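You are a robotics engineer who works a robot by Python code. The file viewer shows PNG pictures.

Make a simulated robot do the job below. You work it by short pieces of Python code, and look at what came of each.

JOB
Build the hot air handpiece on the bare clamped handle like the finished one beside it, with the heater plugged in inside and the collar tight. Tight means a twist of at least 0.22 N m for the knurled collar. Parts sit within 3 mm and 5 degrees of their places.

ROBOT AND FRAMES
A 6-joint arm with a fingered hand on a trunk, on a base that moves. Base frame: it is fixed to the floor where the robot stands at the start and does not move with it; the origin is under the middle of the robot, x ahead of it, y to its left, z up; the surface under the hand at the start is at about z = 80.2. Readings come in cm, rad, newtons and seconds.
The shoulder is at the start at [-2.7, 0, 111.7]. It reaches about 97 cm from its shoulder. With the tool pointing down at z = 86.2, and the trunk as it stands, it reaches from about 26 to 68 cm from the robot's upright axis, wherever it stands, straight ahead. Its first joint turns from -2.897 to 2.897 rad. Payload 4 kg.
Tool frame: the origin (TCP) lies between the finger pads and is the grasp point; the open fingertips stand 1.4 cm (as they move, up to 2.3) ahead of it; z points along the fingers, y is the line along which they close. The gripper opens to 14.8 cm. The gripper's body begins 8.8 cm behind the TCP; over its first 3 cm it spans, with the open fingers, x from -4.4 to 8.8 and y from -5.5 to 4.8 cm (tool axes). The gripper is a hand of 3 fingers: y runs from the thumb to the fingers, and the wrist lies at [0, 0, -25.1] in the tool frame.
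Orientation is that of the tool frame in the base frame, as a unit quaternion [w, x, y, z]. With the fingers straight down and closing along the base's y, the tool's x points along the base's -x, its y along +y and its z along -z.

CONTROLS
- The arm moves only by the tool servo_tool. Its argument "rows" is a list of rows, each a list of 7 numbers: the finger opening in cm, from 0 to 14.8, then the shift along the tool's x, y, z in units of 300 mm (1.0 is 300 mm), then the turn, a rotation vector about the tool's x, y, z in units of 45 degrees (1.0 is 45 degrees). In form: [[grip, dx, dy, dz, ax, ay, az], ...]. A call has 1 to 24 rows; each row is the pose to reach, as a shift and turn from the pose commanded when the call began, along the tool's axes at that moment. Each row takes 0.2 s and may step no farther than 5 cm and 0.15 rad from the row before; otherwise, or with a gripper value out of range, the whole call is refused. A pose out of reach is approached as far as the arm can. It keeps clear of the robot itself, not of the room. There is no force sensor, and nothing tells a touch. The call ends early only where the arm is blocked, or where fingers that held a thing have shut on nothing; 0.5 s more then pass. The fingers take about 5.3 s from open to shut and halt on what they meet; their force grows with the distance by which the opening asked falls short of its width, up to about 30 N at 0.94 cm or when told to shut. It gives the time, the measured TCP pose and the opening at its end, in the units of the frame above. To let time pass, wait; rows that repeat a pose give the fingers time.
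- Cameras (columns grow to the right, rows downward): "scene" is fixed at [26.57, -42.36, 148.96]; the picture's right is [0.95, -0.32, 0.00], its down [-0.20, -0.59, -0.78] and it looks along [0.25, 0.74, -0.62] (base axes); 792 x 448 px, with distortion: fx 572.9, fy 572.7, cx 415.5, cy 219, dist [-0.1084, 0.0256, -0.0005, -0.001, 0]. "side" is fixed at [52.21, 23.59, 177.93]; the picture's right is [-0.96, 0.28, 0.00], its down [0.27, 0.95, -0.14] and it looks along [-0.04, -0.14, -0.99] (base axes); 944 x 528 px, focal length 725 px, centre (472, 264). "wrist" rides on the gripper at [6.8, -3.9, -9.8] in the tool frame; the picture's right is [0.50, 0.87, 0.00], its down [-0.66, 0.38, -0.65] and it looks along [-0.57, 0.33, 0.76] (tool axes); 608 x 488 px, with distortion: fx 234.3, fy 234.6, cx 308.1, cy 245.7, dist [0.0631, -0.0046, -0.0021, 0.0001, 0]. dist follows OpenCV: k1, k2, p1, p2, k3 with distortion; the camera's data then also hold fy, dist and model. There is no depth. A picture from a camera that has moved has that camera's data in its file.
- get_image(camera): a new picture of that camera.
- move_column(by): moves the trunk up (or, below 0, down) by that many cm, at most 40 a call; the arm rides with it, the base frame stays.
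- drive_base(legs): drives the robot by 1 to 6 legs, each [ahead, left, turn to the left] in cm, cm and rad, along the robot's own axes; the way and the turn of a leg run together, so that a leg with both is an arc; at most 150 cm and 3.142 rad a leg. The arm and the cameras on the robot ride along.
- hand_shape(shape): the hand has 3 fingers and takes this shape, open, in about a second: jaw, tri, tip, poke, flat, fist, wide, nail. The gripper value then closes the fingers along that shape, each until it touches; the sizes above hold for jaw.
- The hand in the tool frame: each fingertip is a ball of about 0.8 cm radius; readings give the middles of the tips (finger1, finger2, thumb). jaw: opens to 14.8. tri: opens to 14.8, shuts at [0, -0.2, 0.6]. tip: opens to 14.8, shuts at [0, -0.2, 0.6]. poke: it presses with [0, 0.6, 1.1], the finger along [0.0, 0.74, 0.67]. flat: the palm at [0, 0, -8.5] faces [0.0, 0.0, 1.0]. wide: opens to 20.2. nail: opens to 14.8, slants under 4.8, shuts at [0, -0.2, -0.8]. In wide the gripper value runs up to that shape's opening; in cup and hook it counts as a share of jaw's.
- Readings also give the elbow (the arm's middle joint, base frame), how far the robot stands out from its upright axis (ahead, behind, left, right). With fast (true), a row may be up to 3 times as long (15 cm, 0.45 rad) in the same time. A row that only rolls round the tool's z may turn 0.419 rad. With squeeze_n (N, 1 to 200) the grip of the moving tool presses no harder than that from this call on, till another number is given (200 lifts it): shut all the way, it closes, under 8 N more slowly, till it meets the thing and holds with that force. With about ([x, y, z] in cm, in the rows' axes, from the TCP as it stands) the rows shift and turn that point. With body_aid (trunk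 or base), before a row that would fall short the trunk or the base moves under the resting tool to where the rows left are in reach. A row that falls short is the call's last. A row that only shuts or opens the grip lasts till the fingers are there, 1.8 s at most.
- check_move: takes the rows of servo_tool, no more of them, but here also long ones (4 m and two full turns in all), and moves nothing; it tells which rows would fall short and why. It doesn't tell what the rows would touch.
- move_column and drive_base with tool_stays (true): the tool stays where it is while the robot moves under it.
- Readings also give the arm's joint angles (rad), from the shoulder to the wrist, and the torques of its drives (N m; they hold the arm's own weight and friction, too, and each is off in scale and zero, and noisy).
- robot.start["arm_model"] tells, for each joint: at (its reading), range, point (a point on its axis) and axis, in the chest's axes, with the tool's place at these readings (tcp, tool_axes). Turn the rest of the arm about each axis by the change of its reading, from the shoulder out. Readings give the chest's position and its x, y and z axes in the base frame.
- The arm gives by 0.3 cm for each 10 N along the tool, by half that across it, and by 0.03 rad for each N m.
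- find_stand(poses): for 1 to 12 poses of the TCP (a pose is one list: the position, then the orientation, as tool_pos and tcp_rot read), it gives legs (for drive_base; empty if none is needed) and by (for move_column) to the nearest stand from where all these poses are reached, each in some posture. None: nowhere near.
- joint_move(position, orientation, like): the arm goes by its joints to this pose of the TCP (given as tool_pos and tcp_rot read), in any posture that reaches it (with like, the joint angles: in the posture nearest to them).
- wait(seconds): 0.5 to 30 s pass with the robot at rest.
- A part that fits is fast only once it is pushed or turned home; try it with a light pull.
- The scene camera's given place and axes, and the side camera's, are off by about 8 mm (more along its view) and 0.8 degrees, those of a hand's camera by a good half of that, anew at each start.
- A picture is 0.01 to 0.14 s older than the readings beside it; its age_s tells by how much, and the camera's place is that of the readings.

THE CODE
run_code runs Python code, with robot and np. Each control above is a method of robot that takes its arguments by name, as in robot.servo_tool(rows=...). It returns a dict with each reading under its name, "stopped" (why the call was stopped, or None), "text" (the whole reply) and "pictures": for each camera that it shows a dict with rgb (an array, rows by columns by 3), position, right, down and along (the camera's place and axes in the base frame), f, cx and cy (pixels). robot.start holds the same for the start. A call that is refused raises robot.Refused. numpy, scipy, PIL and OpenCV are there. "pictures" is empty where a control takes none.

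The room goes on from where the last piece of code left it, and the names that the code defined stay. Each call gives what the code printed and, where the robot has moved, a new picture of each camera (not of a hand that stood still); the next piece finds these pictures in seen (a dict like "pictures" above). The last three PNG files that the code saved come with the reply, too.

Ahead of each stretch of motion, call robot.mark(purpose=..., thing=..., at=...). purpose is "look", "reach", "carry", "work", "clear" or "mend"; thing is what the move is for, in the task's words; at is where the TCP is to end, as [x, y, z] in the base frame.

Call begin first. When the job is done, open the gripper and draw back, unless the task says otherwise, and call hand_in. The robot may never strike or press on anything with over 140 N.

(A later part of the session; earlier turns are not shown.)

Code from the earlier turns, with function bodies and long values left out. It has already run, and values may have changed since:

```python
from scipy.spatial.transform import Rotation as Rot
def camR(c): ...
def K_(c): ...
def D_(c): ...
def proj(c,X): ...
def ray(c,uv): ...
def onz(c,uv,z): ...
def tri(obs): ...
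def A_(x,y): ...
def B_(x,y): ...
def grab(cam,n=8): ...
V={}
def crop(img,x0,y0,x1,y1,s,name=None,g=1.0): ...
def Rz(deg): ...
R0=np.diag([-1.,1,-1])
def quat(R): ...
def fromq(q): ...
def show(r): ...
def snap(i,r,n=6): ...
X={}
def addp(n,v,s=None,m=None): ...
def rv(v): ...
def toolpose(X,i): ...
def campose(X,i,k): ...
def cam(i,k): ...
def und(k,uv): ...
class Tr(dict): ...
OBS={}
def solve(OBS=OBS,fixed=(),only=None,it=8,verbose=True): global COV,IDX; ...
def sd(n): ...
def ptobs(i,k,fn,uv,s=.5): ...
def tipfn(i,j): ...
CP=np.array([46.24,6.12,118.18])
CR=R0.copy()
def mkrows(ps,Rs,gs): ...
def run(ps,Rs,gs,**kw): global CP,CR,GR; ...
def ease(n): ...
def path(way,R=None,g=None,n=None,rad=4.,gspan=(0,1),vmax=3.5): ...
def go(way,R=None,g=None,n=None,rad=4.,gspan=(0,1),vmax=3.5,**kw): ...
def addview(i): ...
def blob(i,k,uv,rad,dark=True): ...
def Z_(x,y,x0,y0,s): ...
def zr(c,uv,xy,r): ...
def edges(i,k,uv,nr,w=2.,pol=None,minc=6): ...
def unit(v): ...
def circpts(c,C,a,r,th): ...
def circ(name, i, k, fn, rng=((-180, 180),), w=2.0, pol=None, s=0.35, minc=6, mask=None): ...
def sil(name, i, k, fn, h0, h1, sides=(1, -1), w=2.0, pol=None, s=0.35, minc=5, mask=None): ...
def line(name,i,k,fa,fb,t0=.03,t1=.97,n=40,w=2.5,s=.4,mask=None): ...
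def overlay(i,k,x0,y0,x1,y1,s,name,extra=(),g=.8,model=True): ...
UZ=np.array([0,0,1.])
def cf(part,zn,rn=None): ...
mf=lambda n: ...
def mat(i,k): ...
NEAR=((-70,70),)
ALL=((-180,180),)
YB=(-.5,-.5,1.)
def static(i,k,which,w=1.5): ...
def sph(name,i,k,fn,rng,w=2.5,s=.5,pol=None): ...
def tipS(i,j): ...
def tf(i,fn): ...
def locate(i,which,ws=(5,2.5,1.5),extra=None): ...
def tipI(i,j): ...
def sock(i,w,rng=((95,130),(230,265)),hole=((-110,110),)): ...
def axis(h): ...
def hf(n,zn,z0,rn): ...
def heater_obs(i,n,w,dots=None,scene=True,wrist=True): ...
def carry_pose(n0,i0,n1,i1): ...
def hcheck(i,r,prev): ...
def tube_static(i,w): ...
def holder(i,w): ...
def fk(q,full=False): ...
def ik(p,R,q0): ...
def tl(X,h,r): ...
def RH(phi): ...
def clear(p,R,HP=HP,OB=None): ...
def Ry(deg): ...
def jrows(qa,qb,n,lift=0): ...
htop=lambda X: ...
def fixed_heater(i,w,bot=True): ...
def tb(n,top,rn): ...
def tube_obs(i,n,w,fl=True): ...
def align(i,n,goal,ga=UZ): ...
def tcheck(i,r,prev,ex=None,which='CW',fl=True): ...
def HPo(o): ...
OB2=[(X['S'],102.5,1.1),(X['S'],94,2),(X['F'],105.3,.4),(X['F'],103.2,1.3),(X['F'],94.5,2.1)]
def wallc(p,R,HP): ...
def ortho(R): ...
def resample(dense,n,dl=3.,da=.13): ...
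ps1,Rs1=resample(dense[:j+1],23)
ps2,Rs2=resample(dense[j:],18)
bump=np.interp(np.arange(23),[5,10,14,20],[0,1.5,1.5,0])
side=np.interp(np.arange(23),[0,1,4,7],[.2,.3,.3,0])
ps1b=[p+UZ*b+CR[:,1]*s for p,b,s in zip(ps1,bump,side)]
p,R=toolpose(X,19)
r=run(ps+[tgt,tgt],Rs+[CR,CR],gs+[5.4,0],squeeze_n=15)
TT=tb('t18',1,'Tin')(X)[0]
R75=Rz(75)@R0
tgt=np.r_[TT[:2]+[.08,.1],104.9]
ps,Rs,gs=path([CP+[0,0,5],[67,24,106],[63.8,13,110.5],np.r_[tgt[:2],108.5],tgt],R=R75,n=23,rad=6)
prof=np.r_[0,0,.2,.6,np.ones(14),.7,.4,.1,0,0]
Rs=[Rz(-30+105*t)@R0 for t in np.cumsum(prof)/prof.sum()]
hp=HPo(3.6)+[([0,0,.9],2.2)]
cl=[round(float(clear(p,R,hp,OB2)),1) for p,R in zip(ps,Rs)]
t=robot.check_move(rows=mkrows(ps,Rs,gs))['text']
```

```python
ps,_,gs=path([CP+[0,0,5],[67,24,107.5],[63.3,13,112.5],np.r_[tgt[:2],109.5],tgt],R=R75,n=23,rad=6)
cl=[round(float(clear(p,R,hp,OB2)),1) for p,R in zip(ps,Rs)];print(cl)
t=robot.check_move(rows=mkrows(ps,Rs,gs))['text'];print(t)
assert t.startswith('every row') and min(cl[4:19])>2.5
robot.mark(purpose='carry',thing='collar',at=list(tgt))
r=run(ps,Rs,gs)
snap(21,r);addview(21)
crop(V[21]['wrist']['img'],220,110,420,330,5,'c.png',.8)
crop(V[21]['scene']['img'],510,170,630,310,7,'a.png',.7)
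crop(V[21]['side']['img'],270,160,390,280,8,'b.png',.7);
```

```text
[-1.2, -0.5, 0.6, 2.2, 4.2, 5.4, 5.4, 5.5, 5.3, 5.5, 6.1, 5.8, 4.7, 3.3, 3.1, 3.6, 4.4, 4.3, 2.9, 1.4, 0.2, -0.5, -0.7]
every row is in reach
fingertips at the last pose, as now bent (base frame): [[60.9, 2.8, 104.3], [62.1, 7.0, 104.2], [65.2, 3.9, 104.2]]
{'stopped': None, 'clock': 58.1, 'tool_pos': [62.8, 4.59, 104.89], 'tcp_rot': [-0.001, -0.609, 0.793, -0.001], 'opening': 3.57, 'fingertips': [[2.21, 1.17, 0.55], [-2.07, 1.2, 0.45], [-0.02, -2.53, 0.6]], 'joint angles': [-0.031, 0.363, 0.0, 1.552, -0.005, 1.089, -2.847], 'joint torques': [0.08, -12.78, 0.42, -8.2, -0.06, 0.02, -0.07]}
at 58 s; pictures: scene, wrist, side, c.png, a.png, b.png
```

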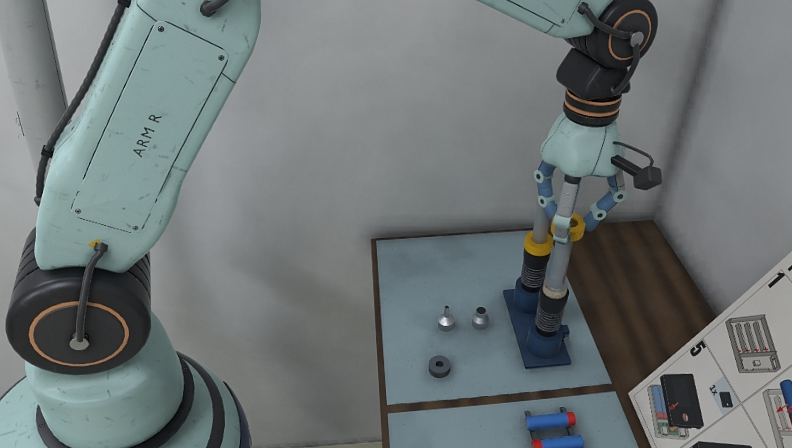

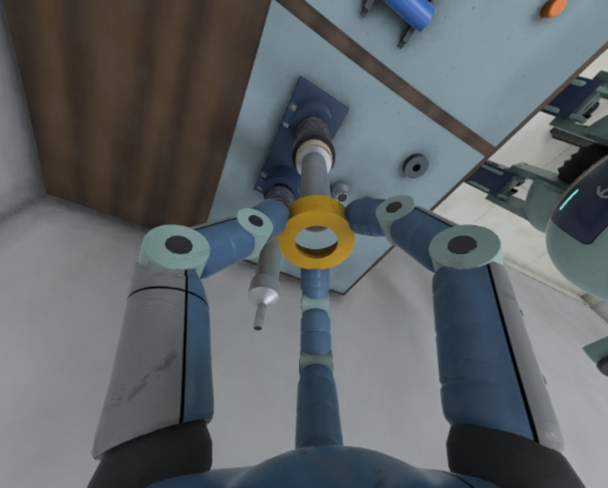

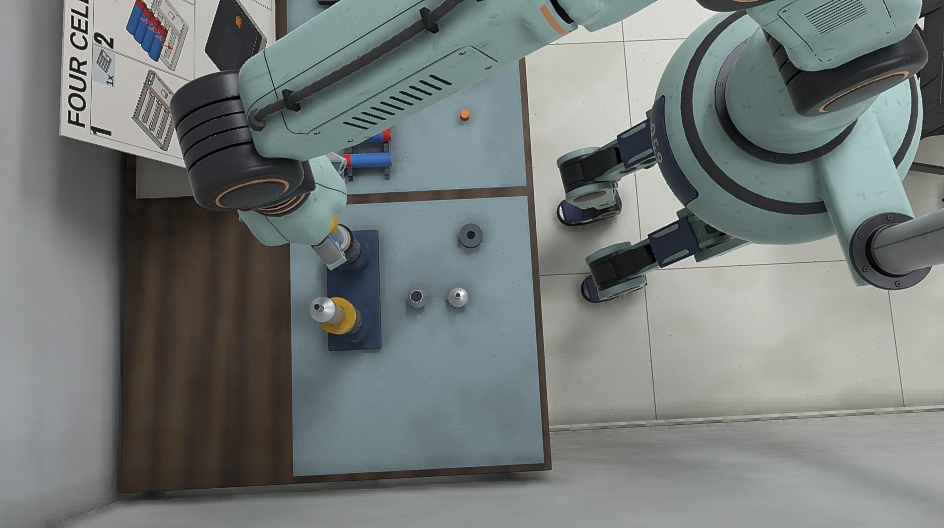

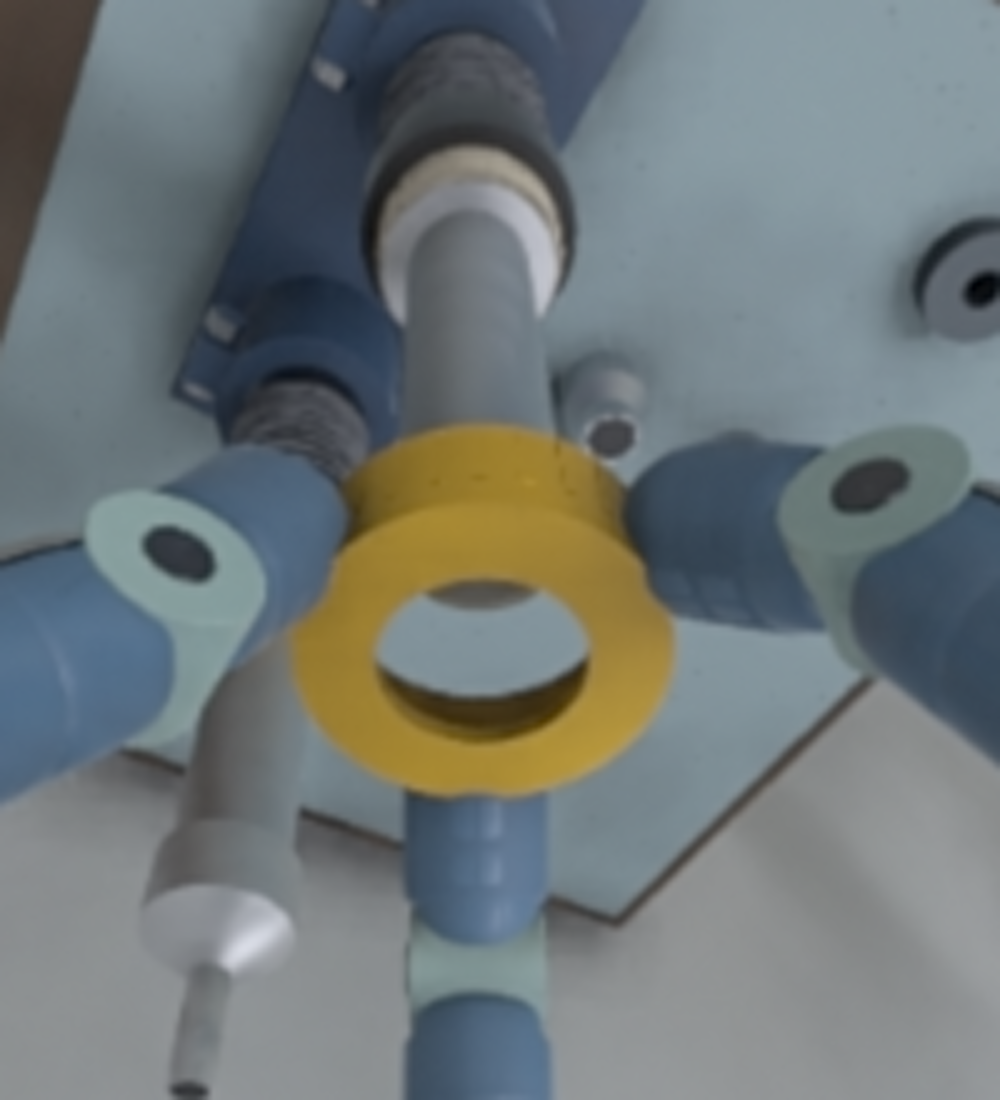

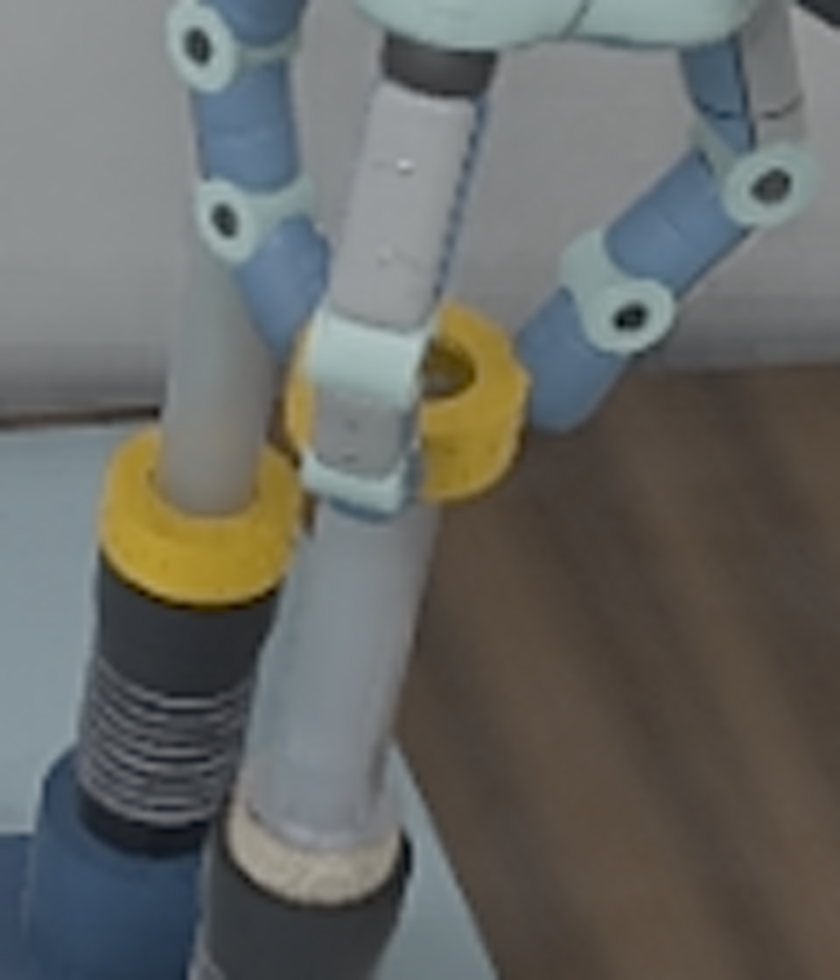

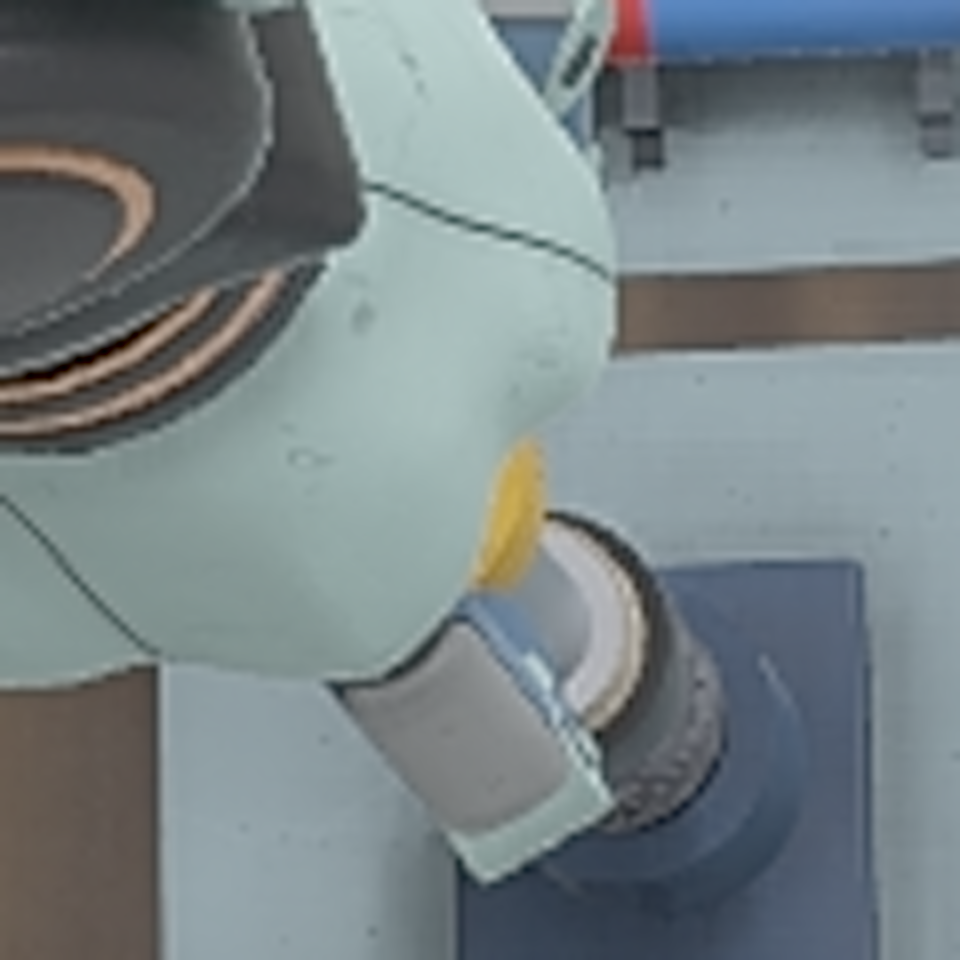

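```python
for k in list(OBS):
    if k[1] in(16,17,18,20) or (k[3]=='Cin' and k[1]!=19): del OBS[k]
addp('tI',X['t18'].copy(),np.array([.05,.05,.05,.004,.004]),m=np.r_[X['hI'][:2],X['Stop'][0],0,0])
for k in('scene','side'): circ('Tin',19,k,tb('tI',1,'Tin'),ALL,1.5,1)
circ('Tout',19,'side',tb('tI',1,'Tout'),ALL,1.5,-1)
circ('Cin',19,'wrist',cf('C','Cin'),((-100,100),),1.5,1)
addp('Sb',[92.85,1.65],.3)
for i in(5,10): circ('Sb',i,'wrist',cf('S','Sb'),NEAR,2.5,-1)
circ('Sb',0,'scene',cf('S','Sb'),NEAR,1.5,-1)
solve(only=['Sb','tI','Cin'],it=3);print(X['Sb'],X['tI'],X['Cin'])
def around(i,w):
    circ('Sb',i,'wrist',cf('S','Sb'),NEAR,w,-1);holder(i,w)
locate(21,'WF',extra=lambda w:around(21,w))
circ('Tout',21,'wrist',tb('tI',1,'Tout'),((150,210),),1.5,1)
def cb(n,top,rn):
    def fn(X):
        h=X[n];a=axis(h);return h[:3]-a*(0 if top else X['Cin'][0]-X['Cbot'][0]),a,X[rn][-1]
    return fn
nYB=tuple(-np.array(YB))
def collar_obs(i,n,w,inner=((-90,90),),far=((90,150),(210,270)),sc=None):
    if inner: circ('cin',i,'wrist',cb(n,1,'Cin'),inner,w,nYB)
    circ('cout',i,'wrist',cb(n,1,'Cout'),far,w,YB)
    circ('cbot',i,'wrist',cb(n,0,'Cout'),((-42,42),),w,YB)
    if sc:
        if sc[0]: circ('cout',i,'scene',cb(n,1,'Cout'),sc[0],1.5,YB)
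        if sc[1]: circ('cbot',i,'scene',cb(n,0,'Cout'),sc[1],1.5,YB)
p,R=toolpose(X,21);addp('c21',np.r_[p-[0,0,.15],0,0],np.array([.3,.3,.2,.03,.03]))
for w in(4,2.5,1.5):
    collar_obs(21,'c21',w,sc=(((135,160),),((25,80),)));solve(only=['c21'],it=3)
print(X['c21'])
solve(it=3)
for n in('c21','tI','S','Stop','Sb','Cin','Cout','Cbot','Fc0','Fc1','wrist'):print(n,X[n],sd(n))
p,R=toolpose(X,21);print(p,p-CP,Rot.from_matrix(R@CR.T).as_rotvec(),'in hand',R.T@(X['c21'][:3]-p))
TT=tb('tI',1,'Tin')(X)[0];print('collar top - tube top',X['c21'][:3]-TT)
for k,f in OBS.items():
    if k[1] in(21,): e=f(X)[0];print(k,len(e),e.mean().round(2),e.std().round(2))
overlay(21,'wrist',240,120,390,290,6,'c.png');overlay(21,'scene',540,200,600,260,10,'a.png')
```

```text
cost 67.3 521 last step 0.0007
[92.865  1.608] [62.693  4.482 93.975  0.     0.002] [81.699  1.122]
cost 50.4 355 last step 0.0002
cost 49.7 356 last step 0.0
cost 49.8 356 last step 0.0
tool [ 62.766   4.424 104.88 ] minus cmd [-0.01  -0.151 -0.02 ] rot [-0.0003, 0.0014, -0.0005] [0.007 0.01  0.006 0.    0.    0.   ]
cost 47.9 171 last step 0.0048
cost 47.4 171 last step 0.0002
cost 47.5 171 last step 0.0
[ 62.794   4.402 104.891   0.016  -0.008]
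cost 976.8 5946 last step 0.0007
c21 [ 62.788   4.408 104.889   0.015  -0.006] [0.031 0.029 0.036 0.004 0.004]
tI [62.696  4.48  93.969  0.001  0.003] [0.034 0.033 0.031 0.003 0.003]
S [62.682  4.462] [0.03  0.026]
Stop [93.975  1.622] [0.033 0.006]
Sb [92.875  1.617] [0.036 0.007]
Cin [81.712  1.131] [0.038 0.004]
Cout [2.032] [0.004]
Cbot [80.265] [0.039]
Fc0 [93.008] [0.031]
Fc1 [94.553  2.2  ] [0.032 1.   ]
wrist [-0.455 -0.342 -0.043  0.003 -0.001 -0.002] [0.01  0.018 0.046 0.001 0.001 0.001]
[ 62.766   4.414 104.886] [-0.01  -0.162 -0.014] [-0.     0.001 -0.   ] in hand [ 0.    -0.022 -0.003]
collar top - tube top [ 0.088 -0.095  2.498]
('l', 21, 'wrist', 'm1m2') 58 0.05 0.1
('l', 21, 'wrist', 'm2m3') 11 0.06 0.13
('l', 21, 'wrist', 'm3m4') 70 0.02 0.1
('l', 21, 'wrist', 'm4m1') 80 0.01 0.09
('c', 21, 'wrist', 'Wtip') 23 -0.36 0.12
('c', 21, 'wrist', 'Ftip') 16 0.06 0.1
('c', 21, 'wrist', 'Fcone') 28 -0.02 0.13
('c', 21, 'wrist', 'Sb') 31 0.05 0.12
('c', 21, 'wrist', 'Hhold') 18 -0.06 0.05
('c', 21, 'wrist', 'Hhold1') 21 -0.05 0.06
('c', 21, 'wrist', 'Tout') 15 -0.03 0.08
('c', 21, 'wrist', 'cin') 51 0.03 0.25
('c', 21, 'wrist', 'cout') 62 0.01 0.07
('c', 21, 'wrist', 'cbot') 40 0.03 0.14
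('c', 21, 'scene', 'cout') 6 -0.29 0.07
('c', 21, 'scene', 'cbot') 12 0.08 0.24
at 58 s; pictures: c.png, a.png
```

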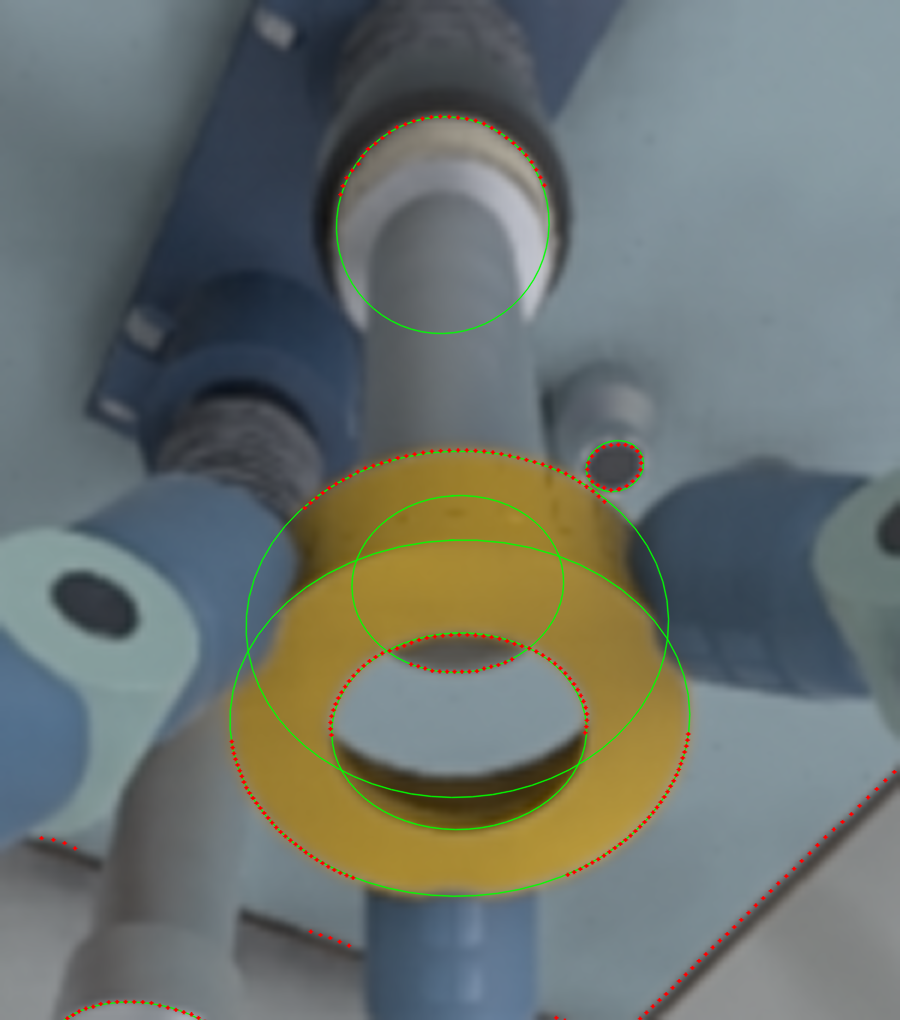

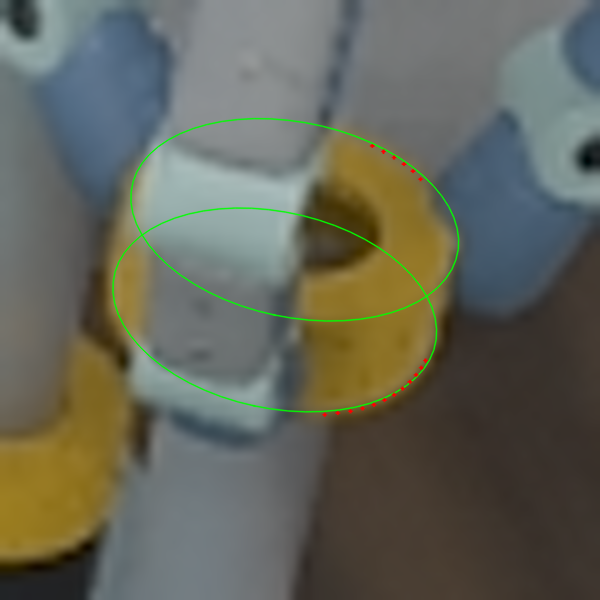

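```python
tgt=CP+[-.06,.05,-1.85]
robot.mark(purpose='carry',thing='collar',at=list(tgt))
r=go([tgt],n=3)
def ccheck(i,r,prev,ex=None,which='WF',n_=4,**kw):
    snap(i,r,n_);addview(i)
    locate(i,which,extra=ex)
    n='c%d'%i;carry_pose('c%d'%prev,prev,n,i);print('pred',X[n])
    for w in(3,2,1.5):
        collar_obs(i,n,w,**kw);solve(only=[n],it=3,verbose=False)
    h=X[n];p,R=toolpose(X,i);print(h,'collar top - tube top',h[:3]-TT,'- socket',h[:2]-X['S'],'in hand',R.T@(h[:3]-p))
    overlay(i,'wrist',220,120,410,380,4,'c.png',model=False)
    crop(V[i]['scene']['img'],500,200,620,320,7,'a.png',.7)
def ex(w): around(22,w);circ('Tout',22,'wrist',tb('tI',1,'Tout'),((130,230),),min(w,2),None)
ccheck(22,r,21,lambda w:around(22,w),sc=(((135,160),),((25,80),)))
overlay(22,'wrist',270,190,365,280,9,'b.png',model=False,extra=[tb('tI',1,'Tin')(X),tb('tI',1,'Tout')(X)])
```

```text
{'stopped': None, 'clock': 58.9, 'tool_pos': [62.65, 4.64, 102.91], 'tcp_rot': [-0.001, -0.609, 0.793, 0.0], 'opening': 3.57, 'fingertips': [[2.21, 1.17, 0.55], [-2.07, 1.2, 0.45], [-0.02, -2.53, 0.6]], 'joint angles': [-0.033, 0.38, 0.0, 1.583, -0.007, 1.042, -2.843], 'joint torques': [-0.27, -13.4, 0.53, -7.68, -0.17, -0.08, 0.01]}
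cost 47.9 358 last step 0.0001
cost 38.8 356 last step 0.0
cost 37.7 356 last step 0.0
tool [ 62.619   4.561 102.957] minus cmd [-0.098 -0.065 -0.093] rot [-0.0003, 0.0024, -0.0002] [0.006 0.008 0.005 0.    0.    0.   ]
pred [ 62.64    4.555 102.96    0.016  -0.006]
[ 62.649   4.533 103.      0.008  -0.001] collar top - tube top [-0.052  0.03   0.609] - socket [-0.033  0.071] in hand [ 0.019 -0.036 -0.043]
at 59 s; pictures: scene, wrist, side, c.png, a.png, b.png
```

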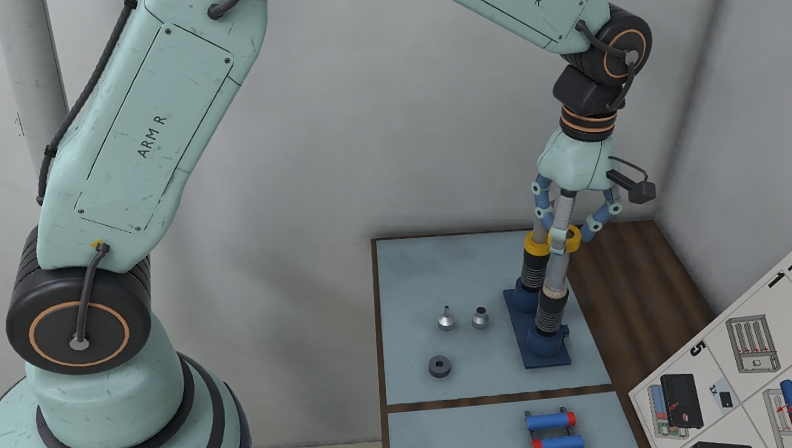

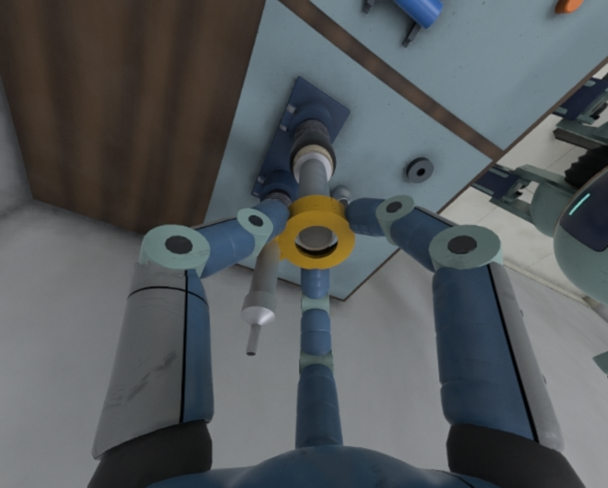

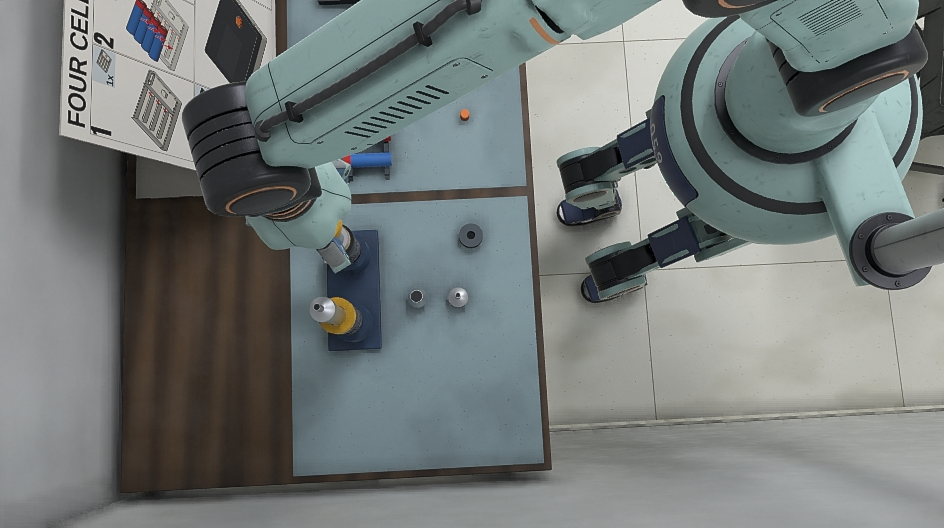

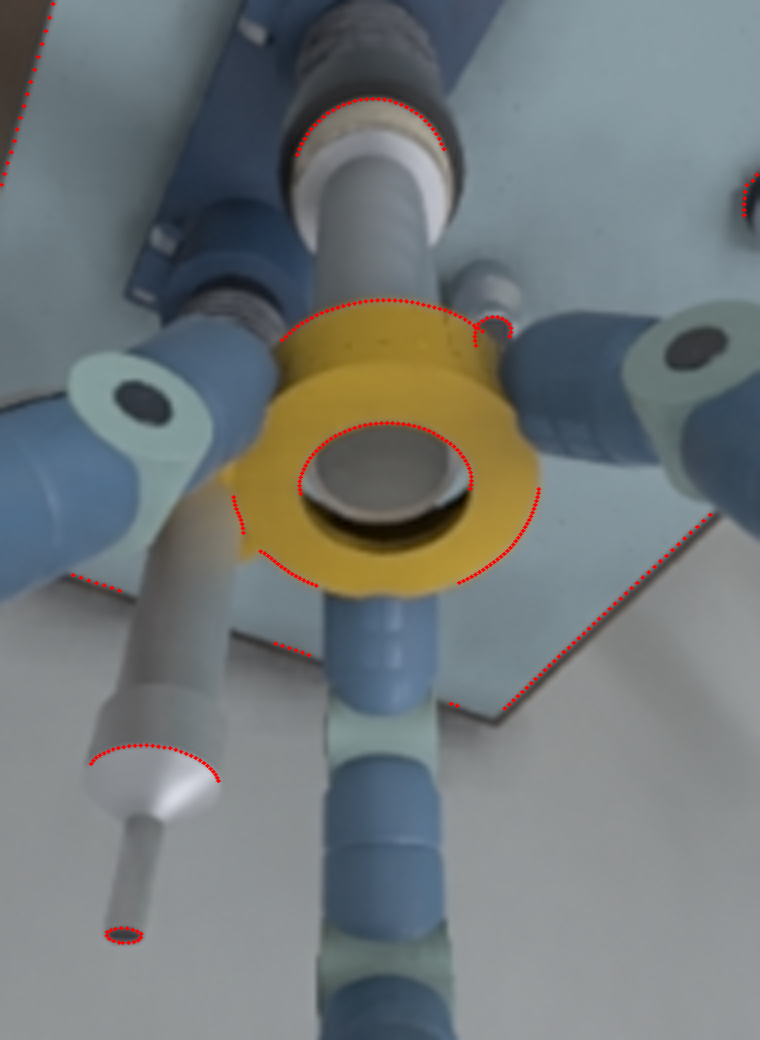

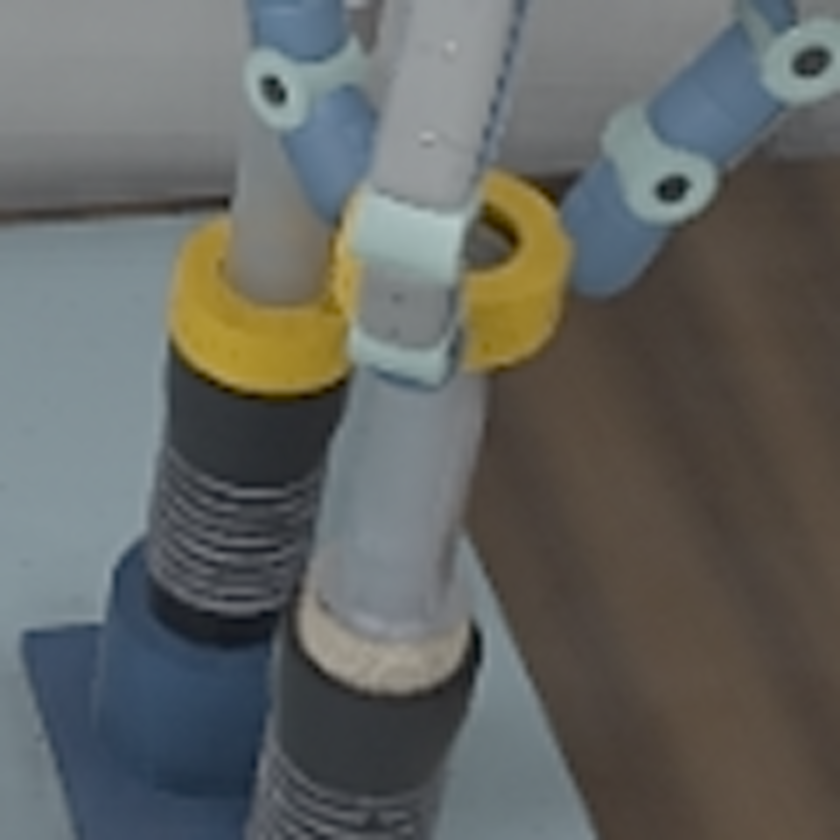

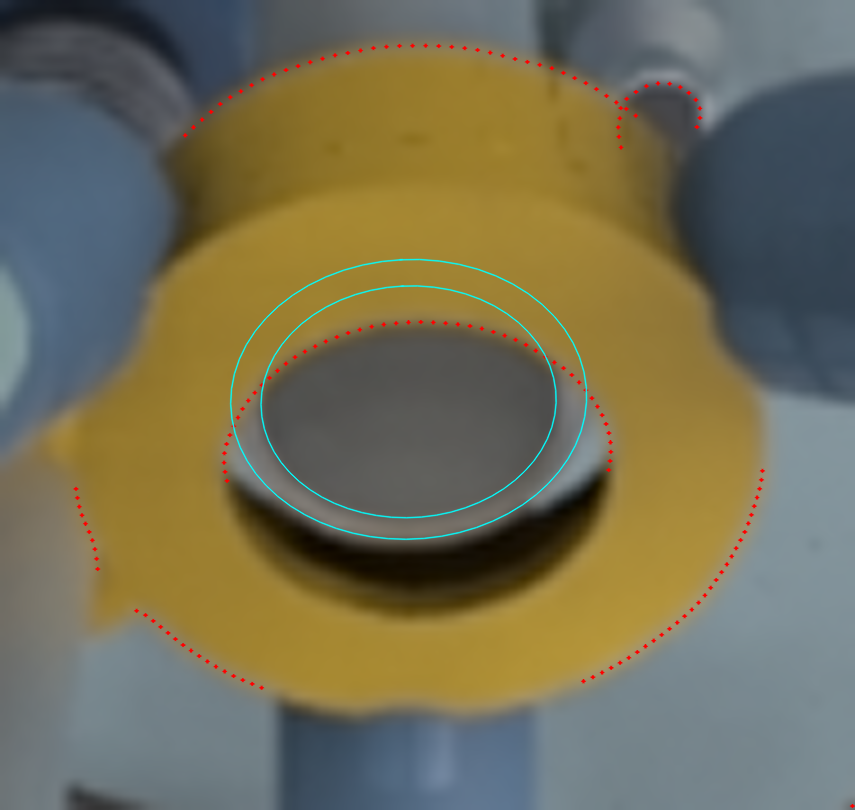

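```python
d=np.array([.05,-.02,0]);tgt=CP+d+[0,0,-1.2]
robot.mark(purpose='carry',thing='collar',at=list(tgt))
r=run([CP+d+[0,0,-z] for z in(.1,.35,.75,1.2)],[CR]*4,[0]*4)
ccheck(23,r,22,lambda w:around(23,w),which='F',far=((90,135),(235,270)),inner=((-70,70),),sc=(None,((25,80),)))
```

```text
{'stopped': None, 'clock': 60.0, 'tool_pos': [62.63, 4.57, 101.74], 'tcp_rot': [-0.001, -0.609, 0.793, 0.0], 'opening': 3.57, 'fingertips': [[2.21, 1.17, 0.55], [-2.07, 1.2, 0.45], [-0.02, -2.53, 0.6]], 'joint angles': [-0.031, 0.393, 0.0, 1.593, -0.005, 1.018, -2.847], 'joint torques': [-0.04, -13.41, 0.42, -7.59, -0.13, -0.1, -0.03]}
cost 27.1 341 last step 0.0
cost 25.7 342 last step 0.0
cost 25.8 342 last step 0.0
tool [ 62.686   4.433 101.879] minus cmd [-0.081 -0.172  0.029] rot [-0.0002, 0.0024, -0.0008] [0.006 0.008 0.004 0.    0.    0.   ]
pred [ 62.717   4.405 101.922   0.008  -0.001]
[ 62.699   4.426 101.879   0.005  -0.003] collar top - tube top [-0.001 -0.077 -0.511] - socket [ 0.017 -0.037] in hand [ 0.004 -0.015 -0.   ]
at 60 s; pictures: scene, wrist, side, c.png, a.png
```

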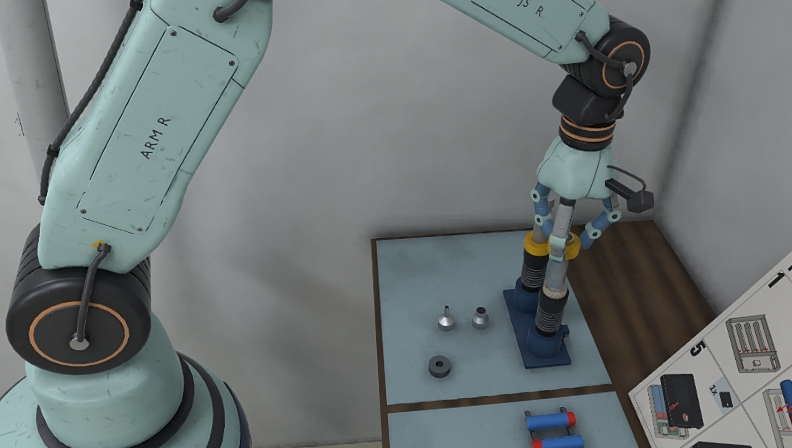

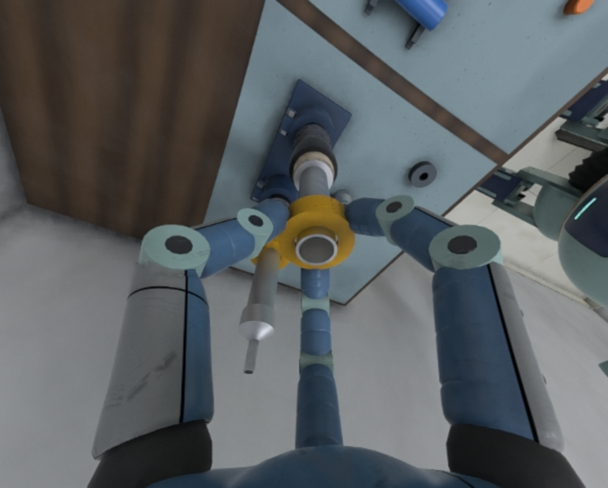

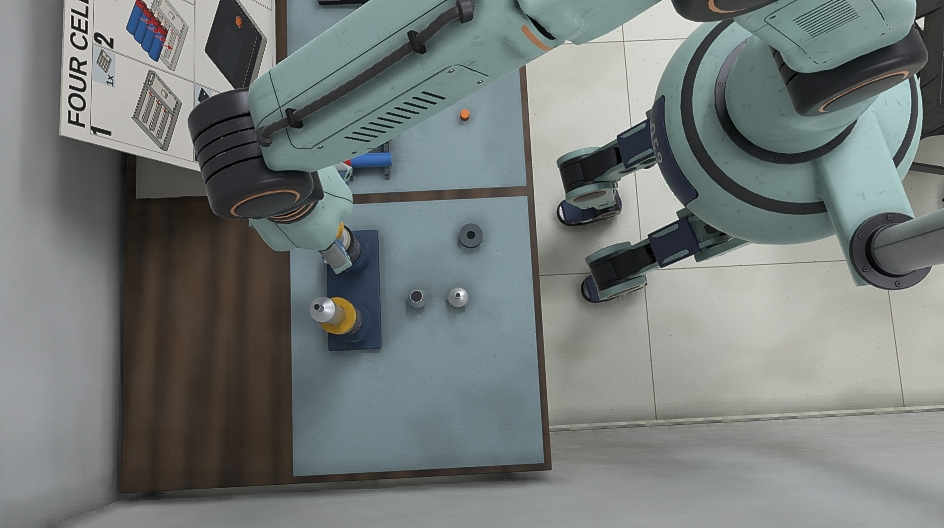

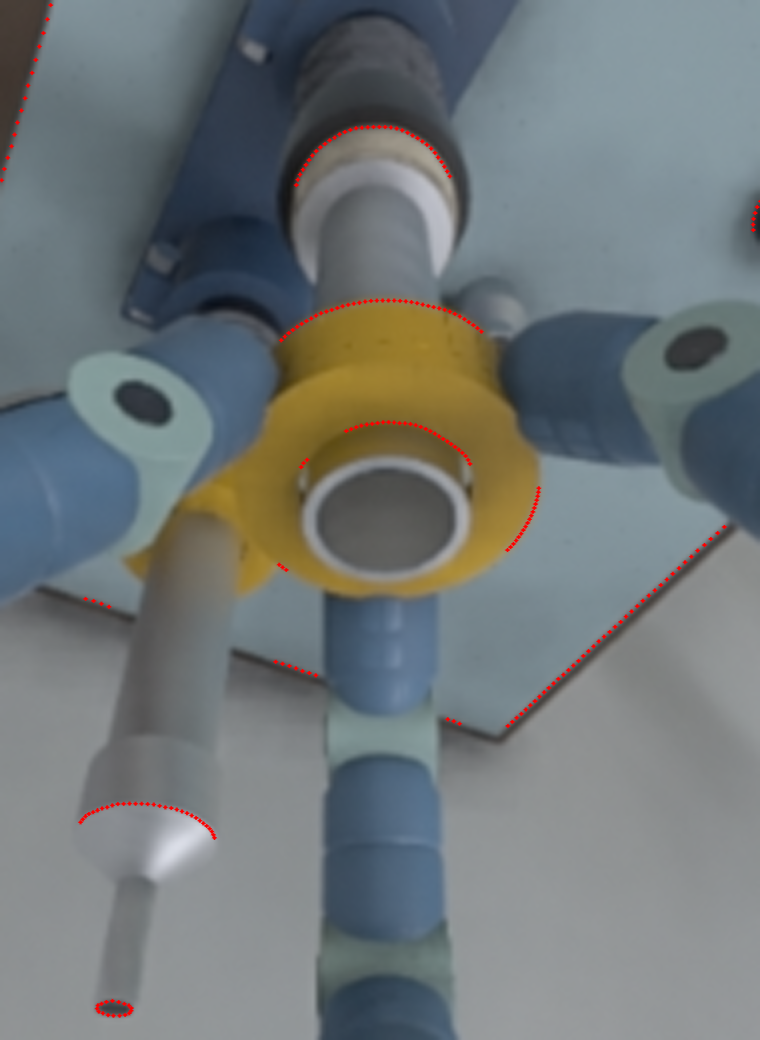

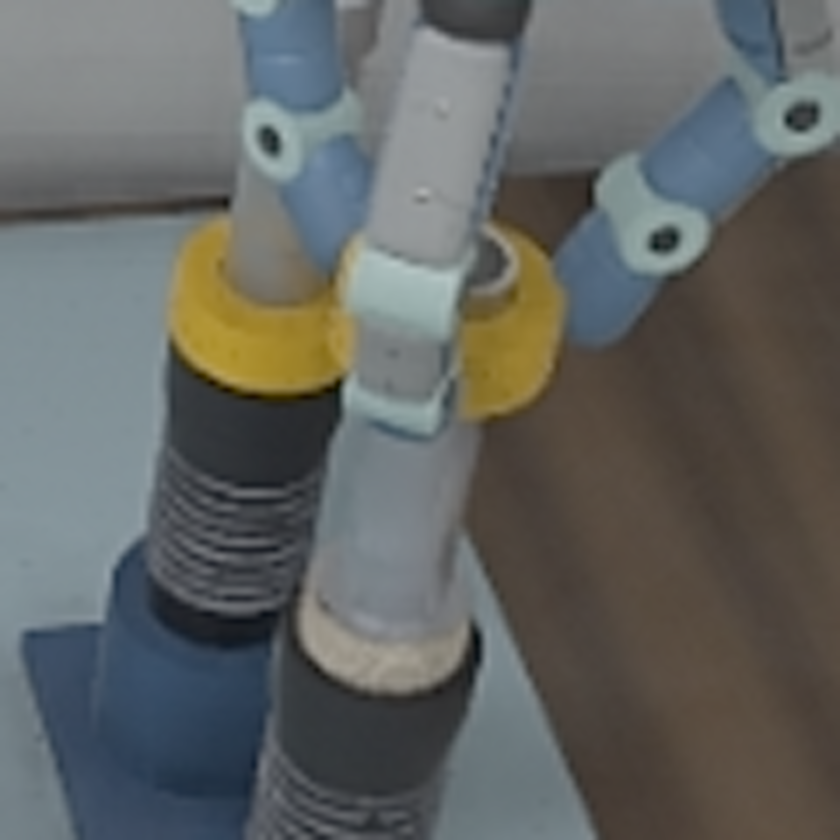

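```python
tgt=np.r_[CP[:2]+[0,.01],95.0]
robot.mark(purpose='carry',thing='collar',at=list(tgt))
r=go([tgt],n=9)
KW=dict(which='',far=((90,110),(250,270)),inner=None,sc=(((125,150),),((25,80),)))
ccheck(24,r,23,lambda w:holder(24,w),**KW)
```

```text
{'stopped': None, 'clock': 62.3, 'tool_pos': [62.82, 4.59, 95.11], 'tcp_rot': [-0.001, -0.609, 0.793, -0.001], 'opening': 3.59, 'fingertips': [[2.18, 1.29, 0.49], [-2.07, 1.26, 0.47], [-0.01, -2.38, 0.64]], 'joint angles': [-0.03, 0.489, 0.0, 1.651, -0.007, 0.866, -2.845], 'joint torques': [-0.55, -13.06, 0.45, -7.38, 0.13, -0.64, -0.03]}
cost 22.2 241 last step 0.0
cost 21.5 242 last step 0.0
cost 15.7 239 last step 0.0
tool [62.783  4.406 95.119] minus cmd [ 0.016 -0.209  0.119] rot [0.0001, 0.0023, -0.0011] [0.017 0.011 0.015 0.001 0.001 0.   ]
pred [62.796  4.398 95.119  0.005 -0.004]
[62.74   4.353 95.175  0.017 -0.022] collar top - tube top [ 0.039 -0.149 -7.216] - socket [ 0.058 -0.109] in hand [ 0.062  0.029 -0.056]
at 62 s; pictures: scene, wrist, side, c.png, a.png
```

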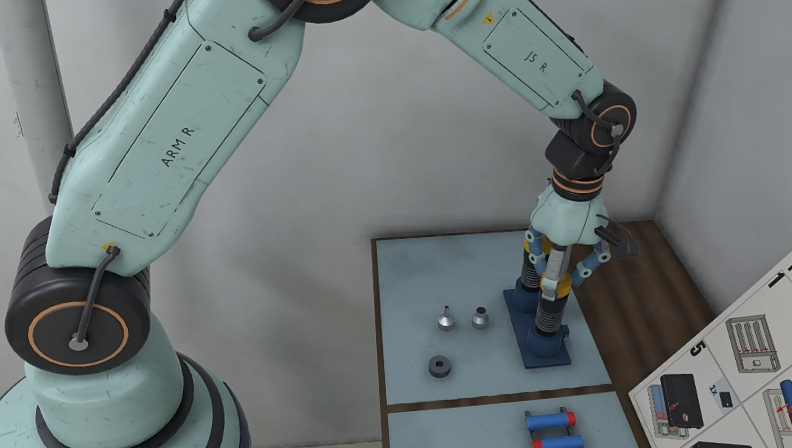

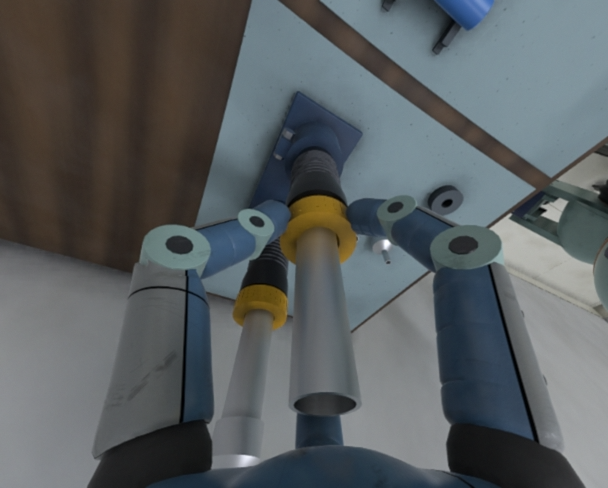

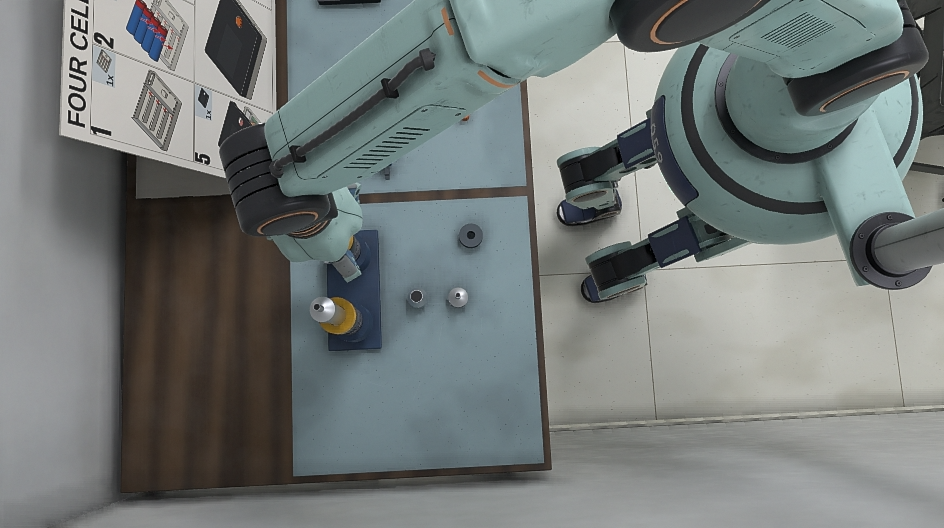

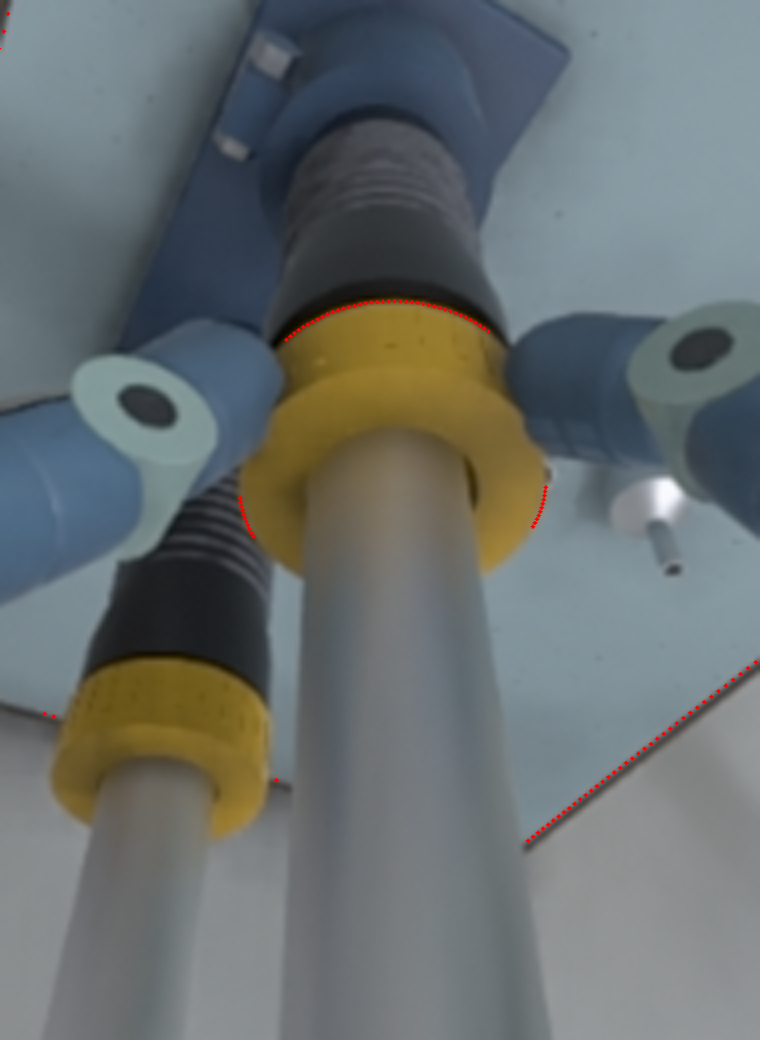

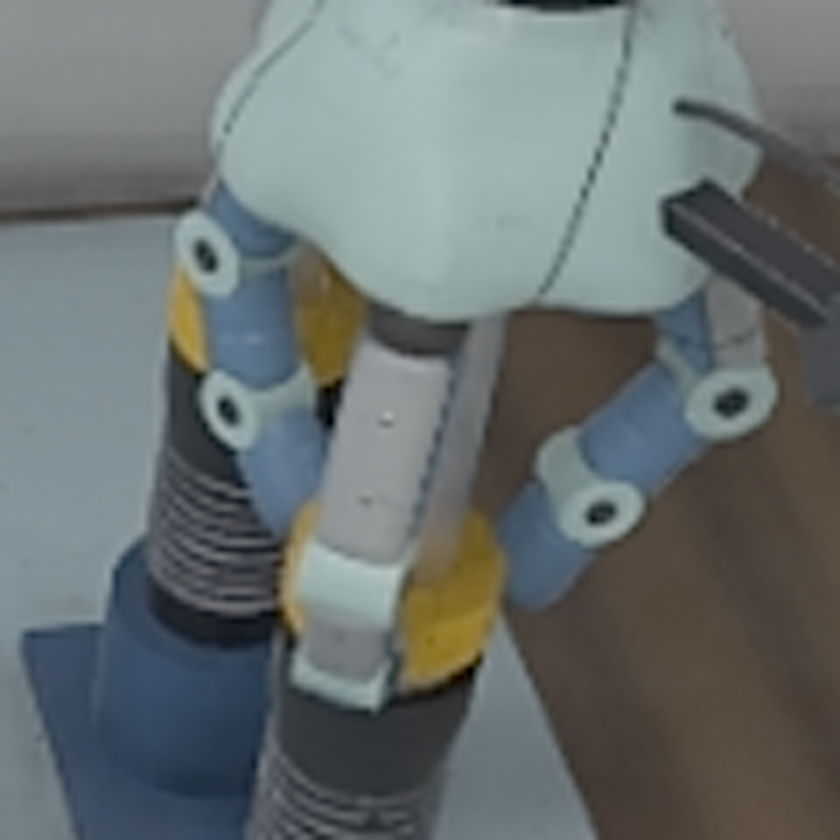

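```python
d=np.array([-.08,.03,0]);tgt=CP+d+[0,0,-.25]
robot.mark(purpose='carry',thing='collar',at=list(tgt))
r=run([CP+d+[0,0,-.05],tgt],[CR]*2,[0]*2)
KW['which']='f'
ccheck(25,r,24,lambda w:holder(25,w),**KW)
```

```text
{'stopped': None, 'clock': 62.9, 'tool_pos': [62.74, 4.56, 95.09], 'tcp_rot': [0.0, -0.609, 0.793, -0.001], 'opening': 3.64, 'fingertips': [[2.18, 1.29, 0.49], [-2.07, 1.26, 0.47], [-0.01, -2.38, 0.64]], 'joint angles': [-0.031, 0.487, 0.0, 1.656, -0.009, 0.859, -2.843], 'joint torques': [-1.6, -10.15, 0.55, -3.36, 0.4, 0.03, -0.01]}
cost 30.3 313 last step 0.0001
cost 30.7 312 last step 0.0
cost 20.5 307 last step 0.0
tool [62.738  4.413 95.067] minus cmd [ 0.052 -0.232  0.317] rot [0.0002, -0.0013, -0.0011] [0.006 0.008 0.005 0.001 0.    0.   ]
pred [62.695  4.361 95.123  0.014 -0.022]
[62.726  4.342 95.182  0.018 -0.028] collar top - tube top [ 0.026 -0.161 -7.209] - socket [ 0.045 -0.121] in hand [ 0.072 -0.007 -0.115]
at 63 s; pictures: scene, wrist, side, c.png, a.png
```

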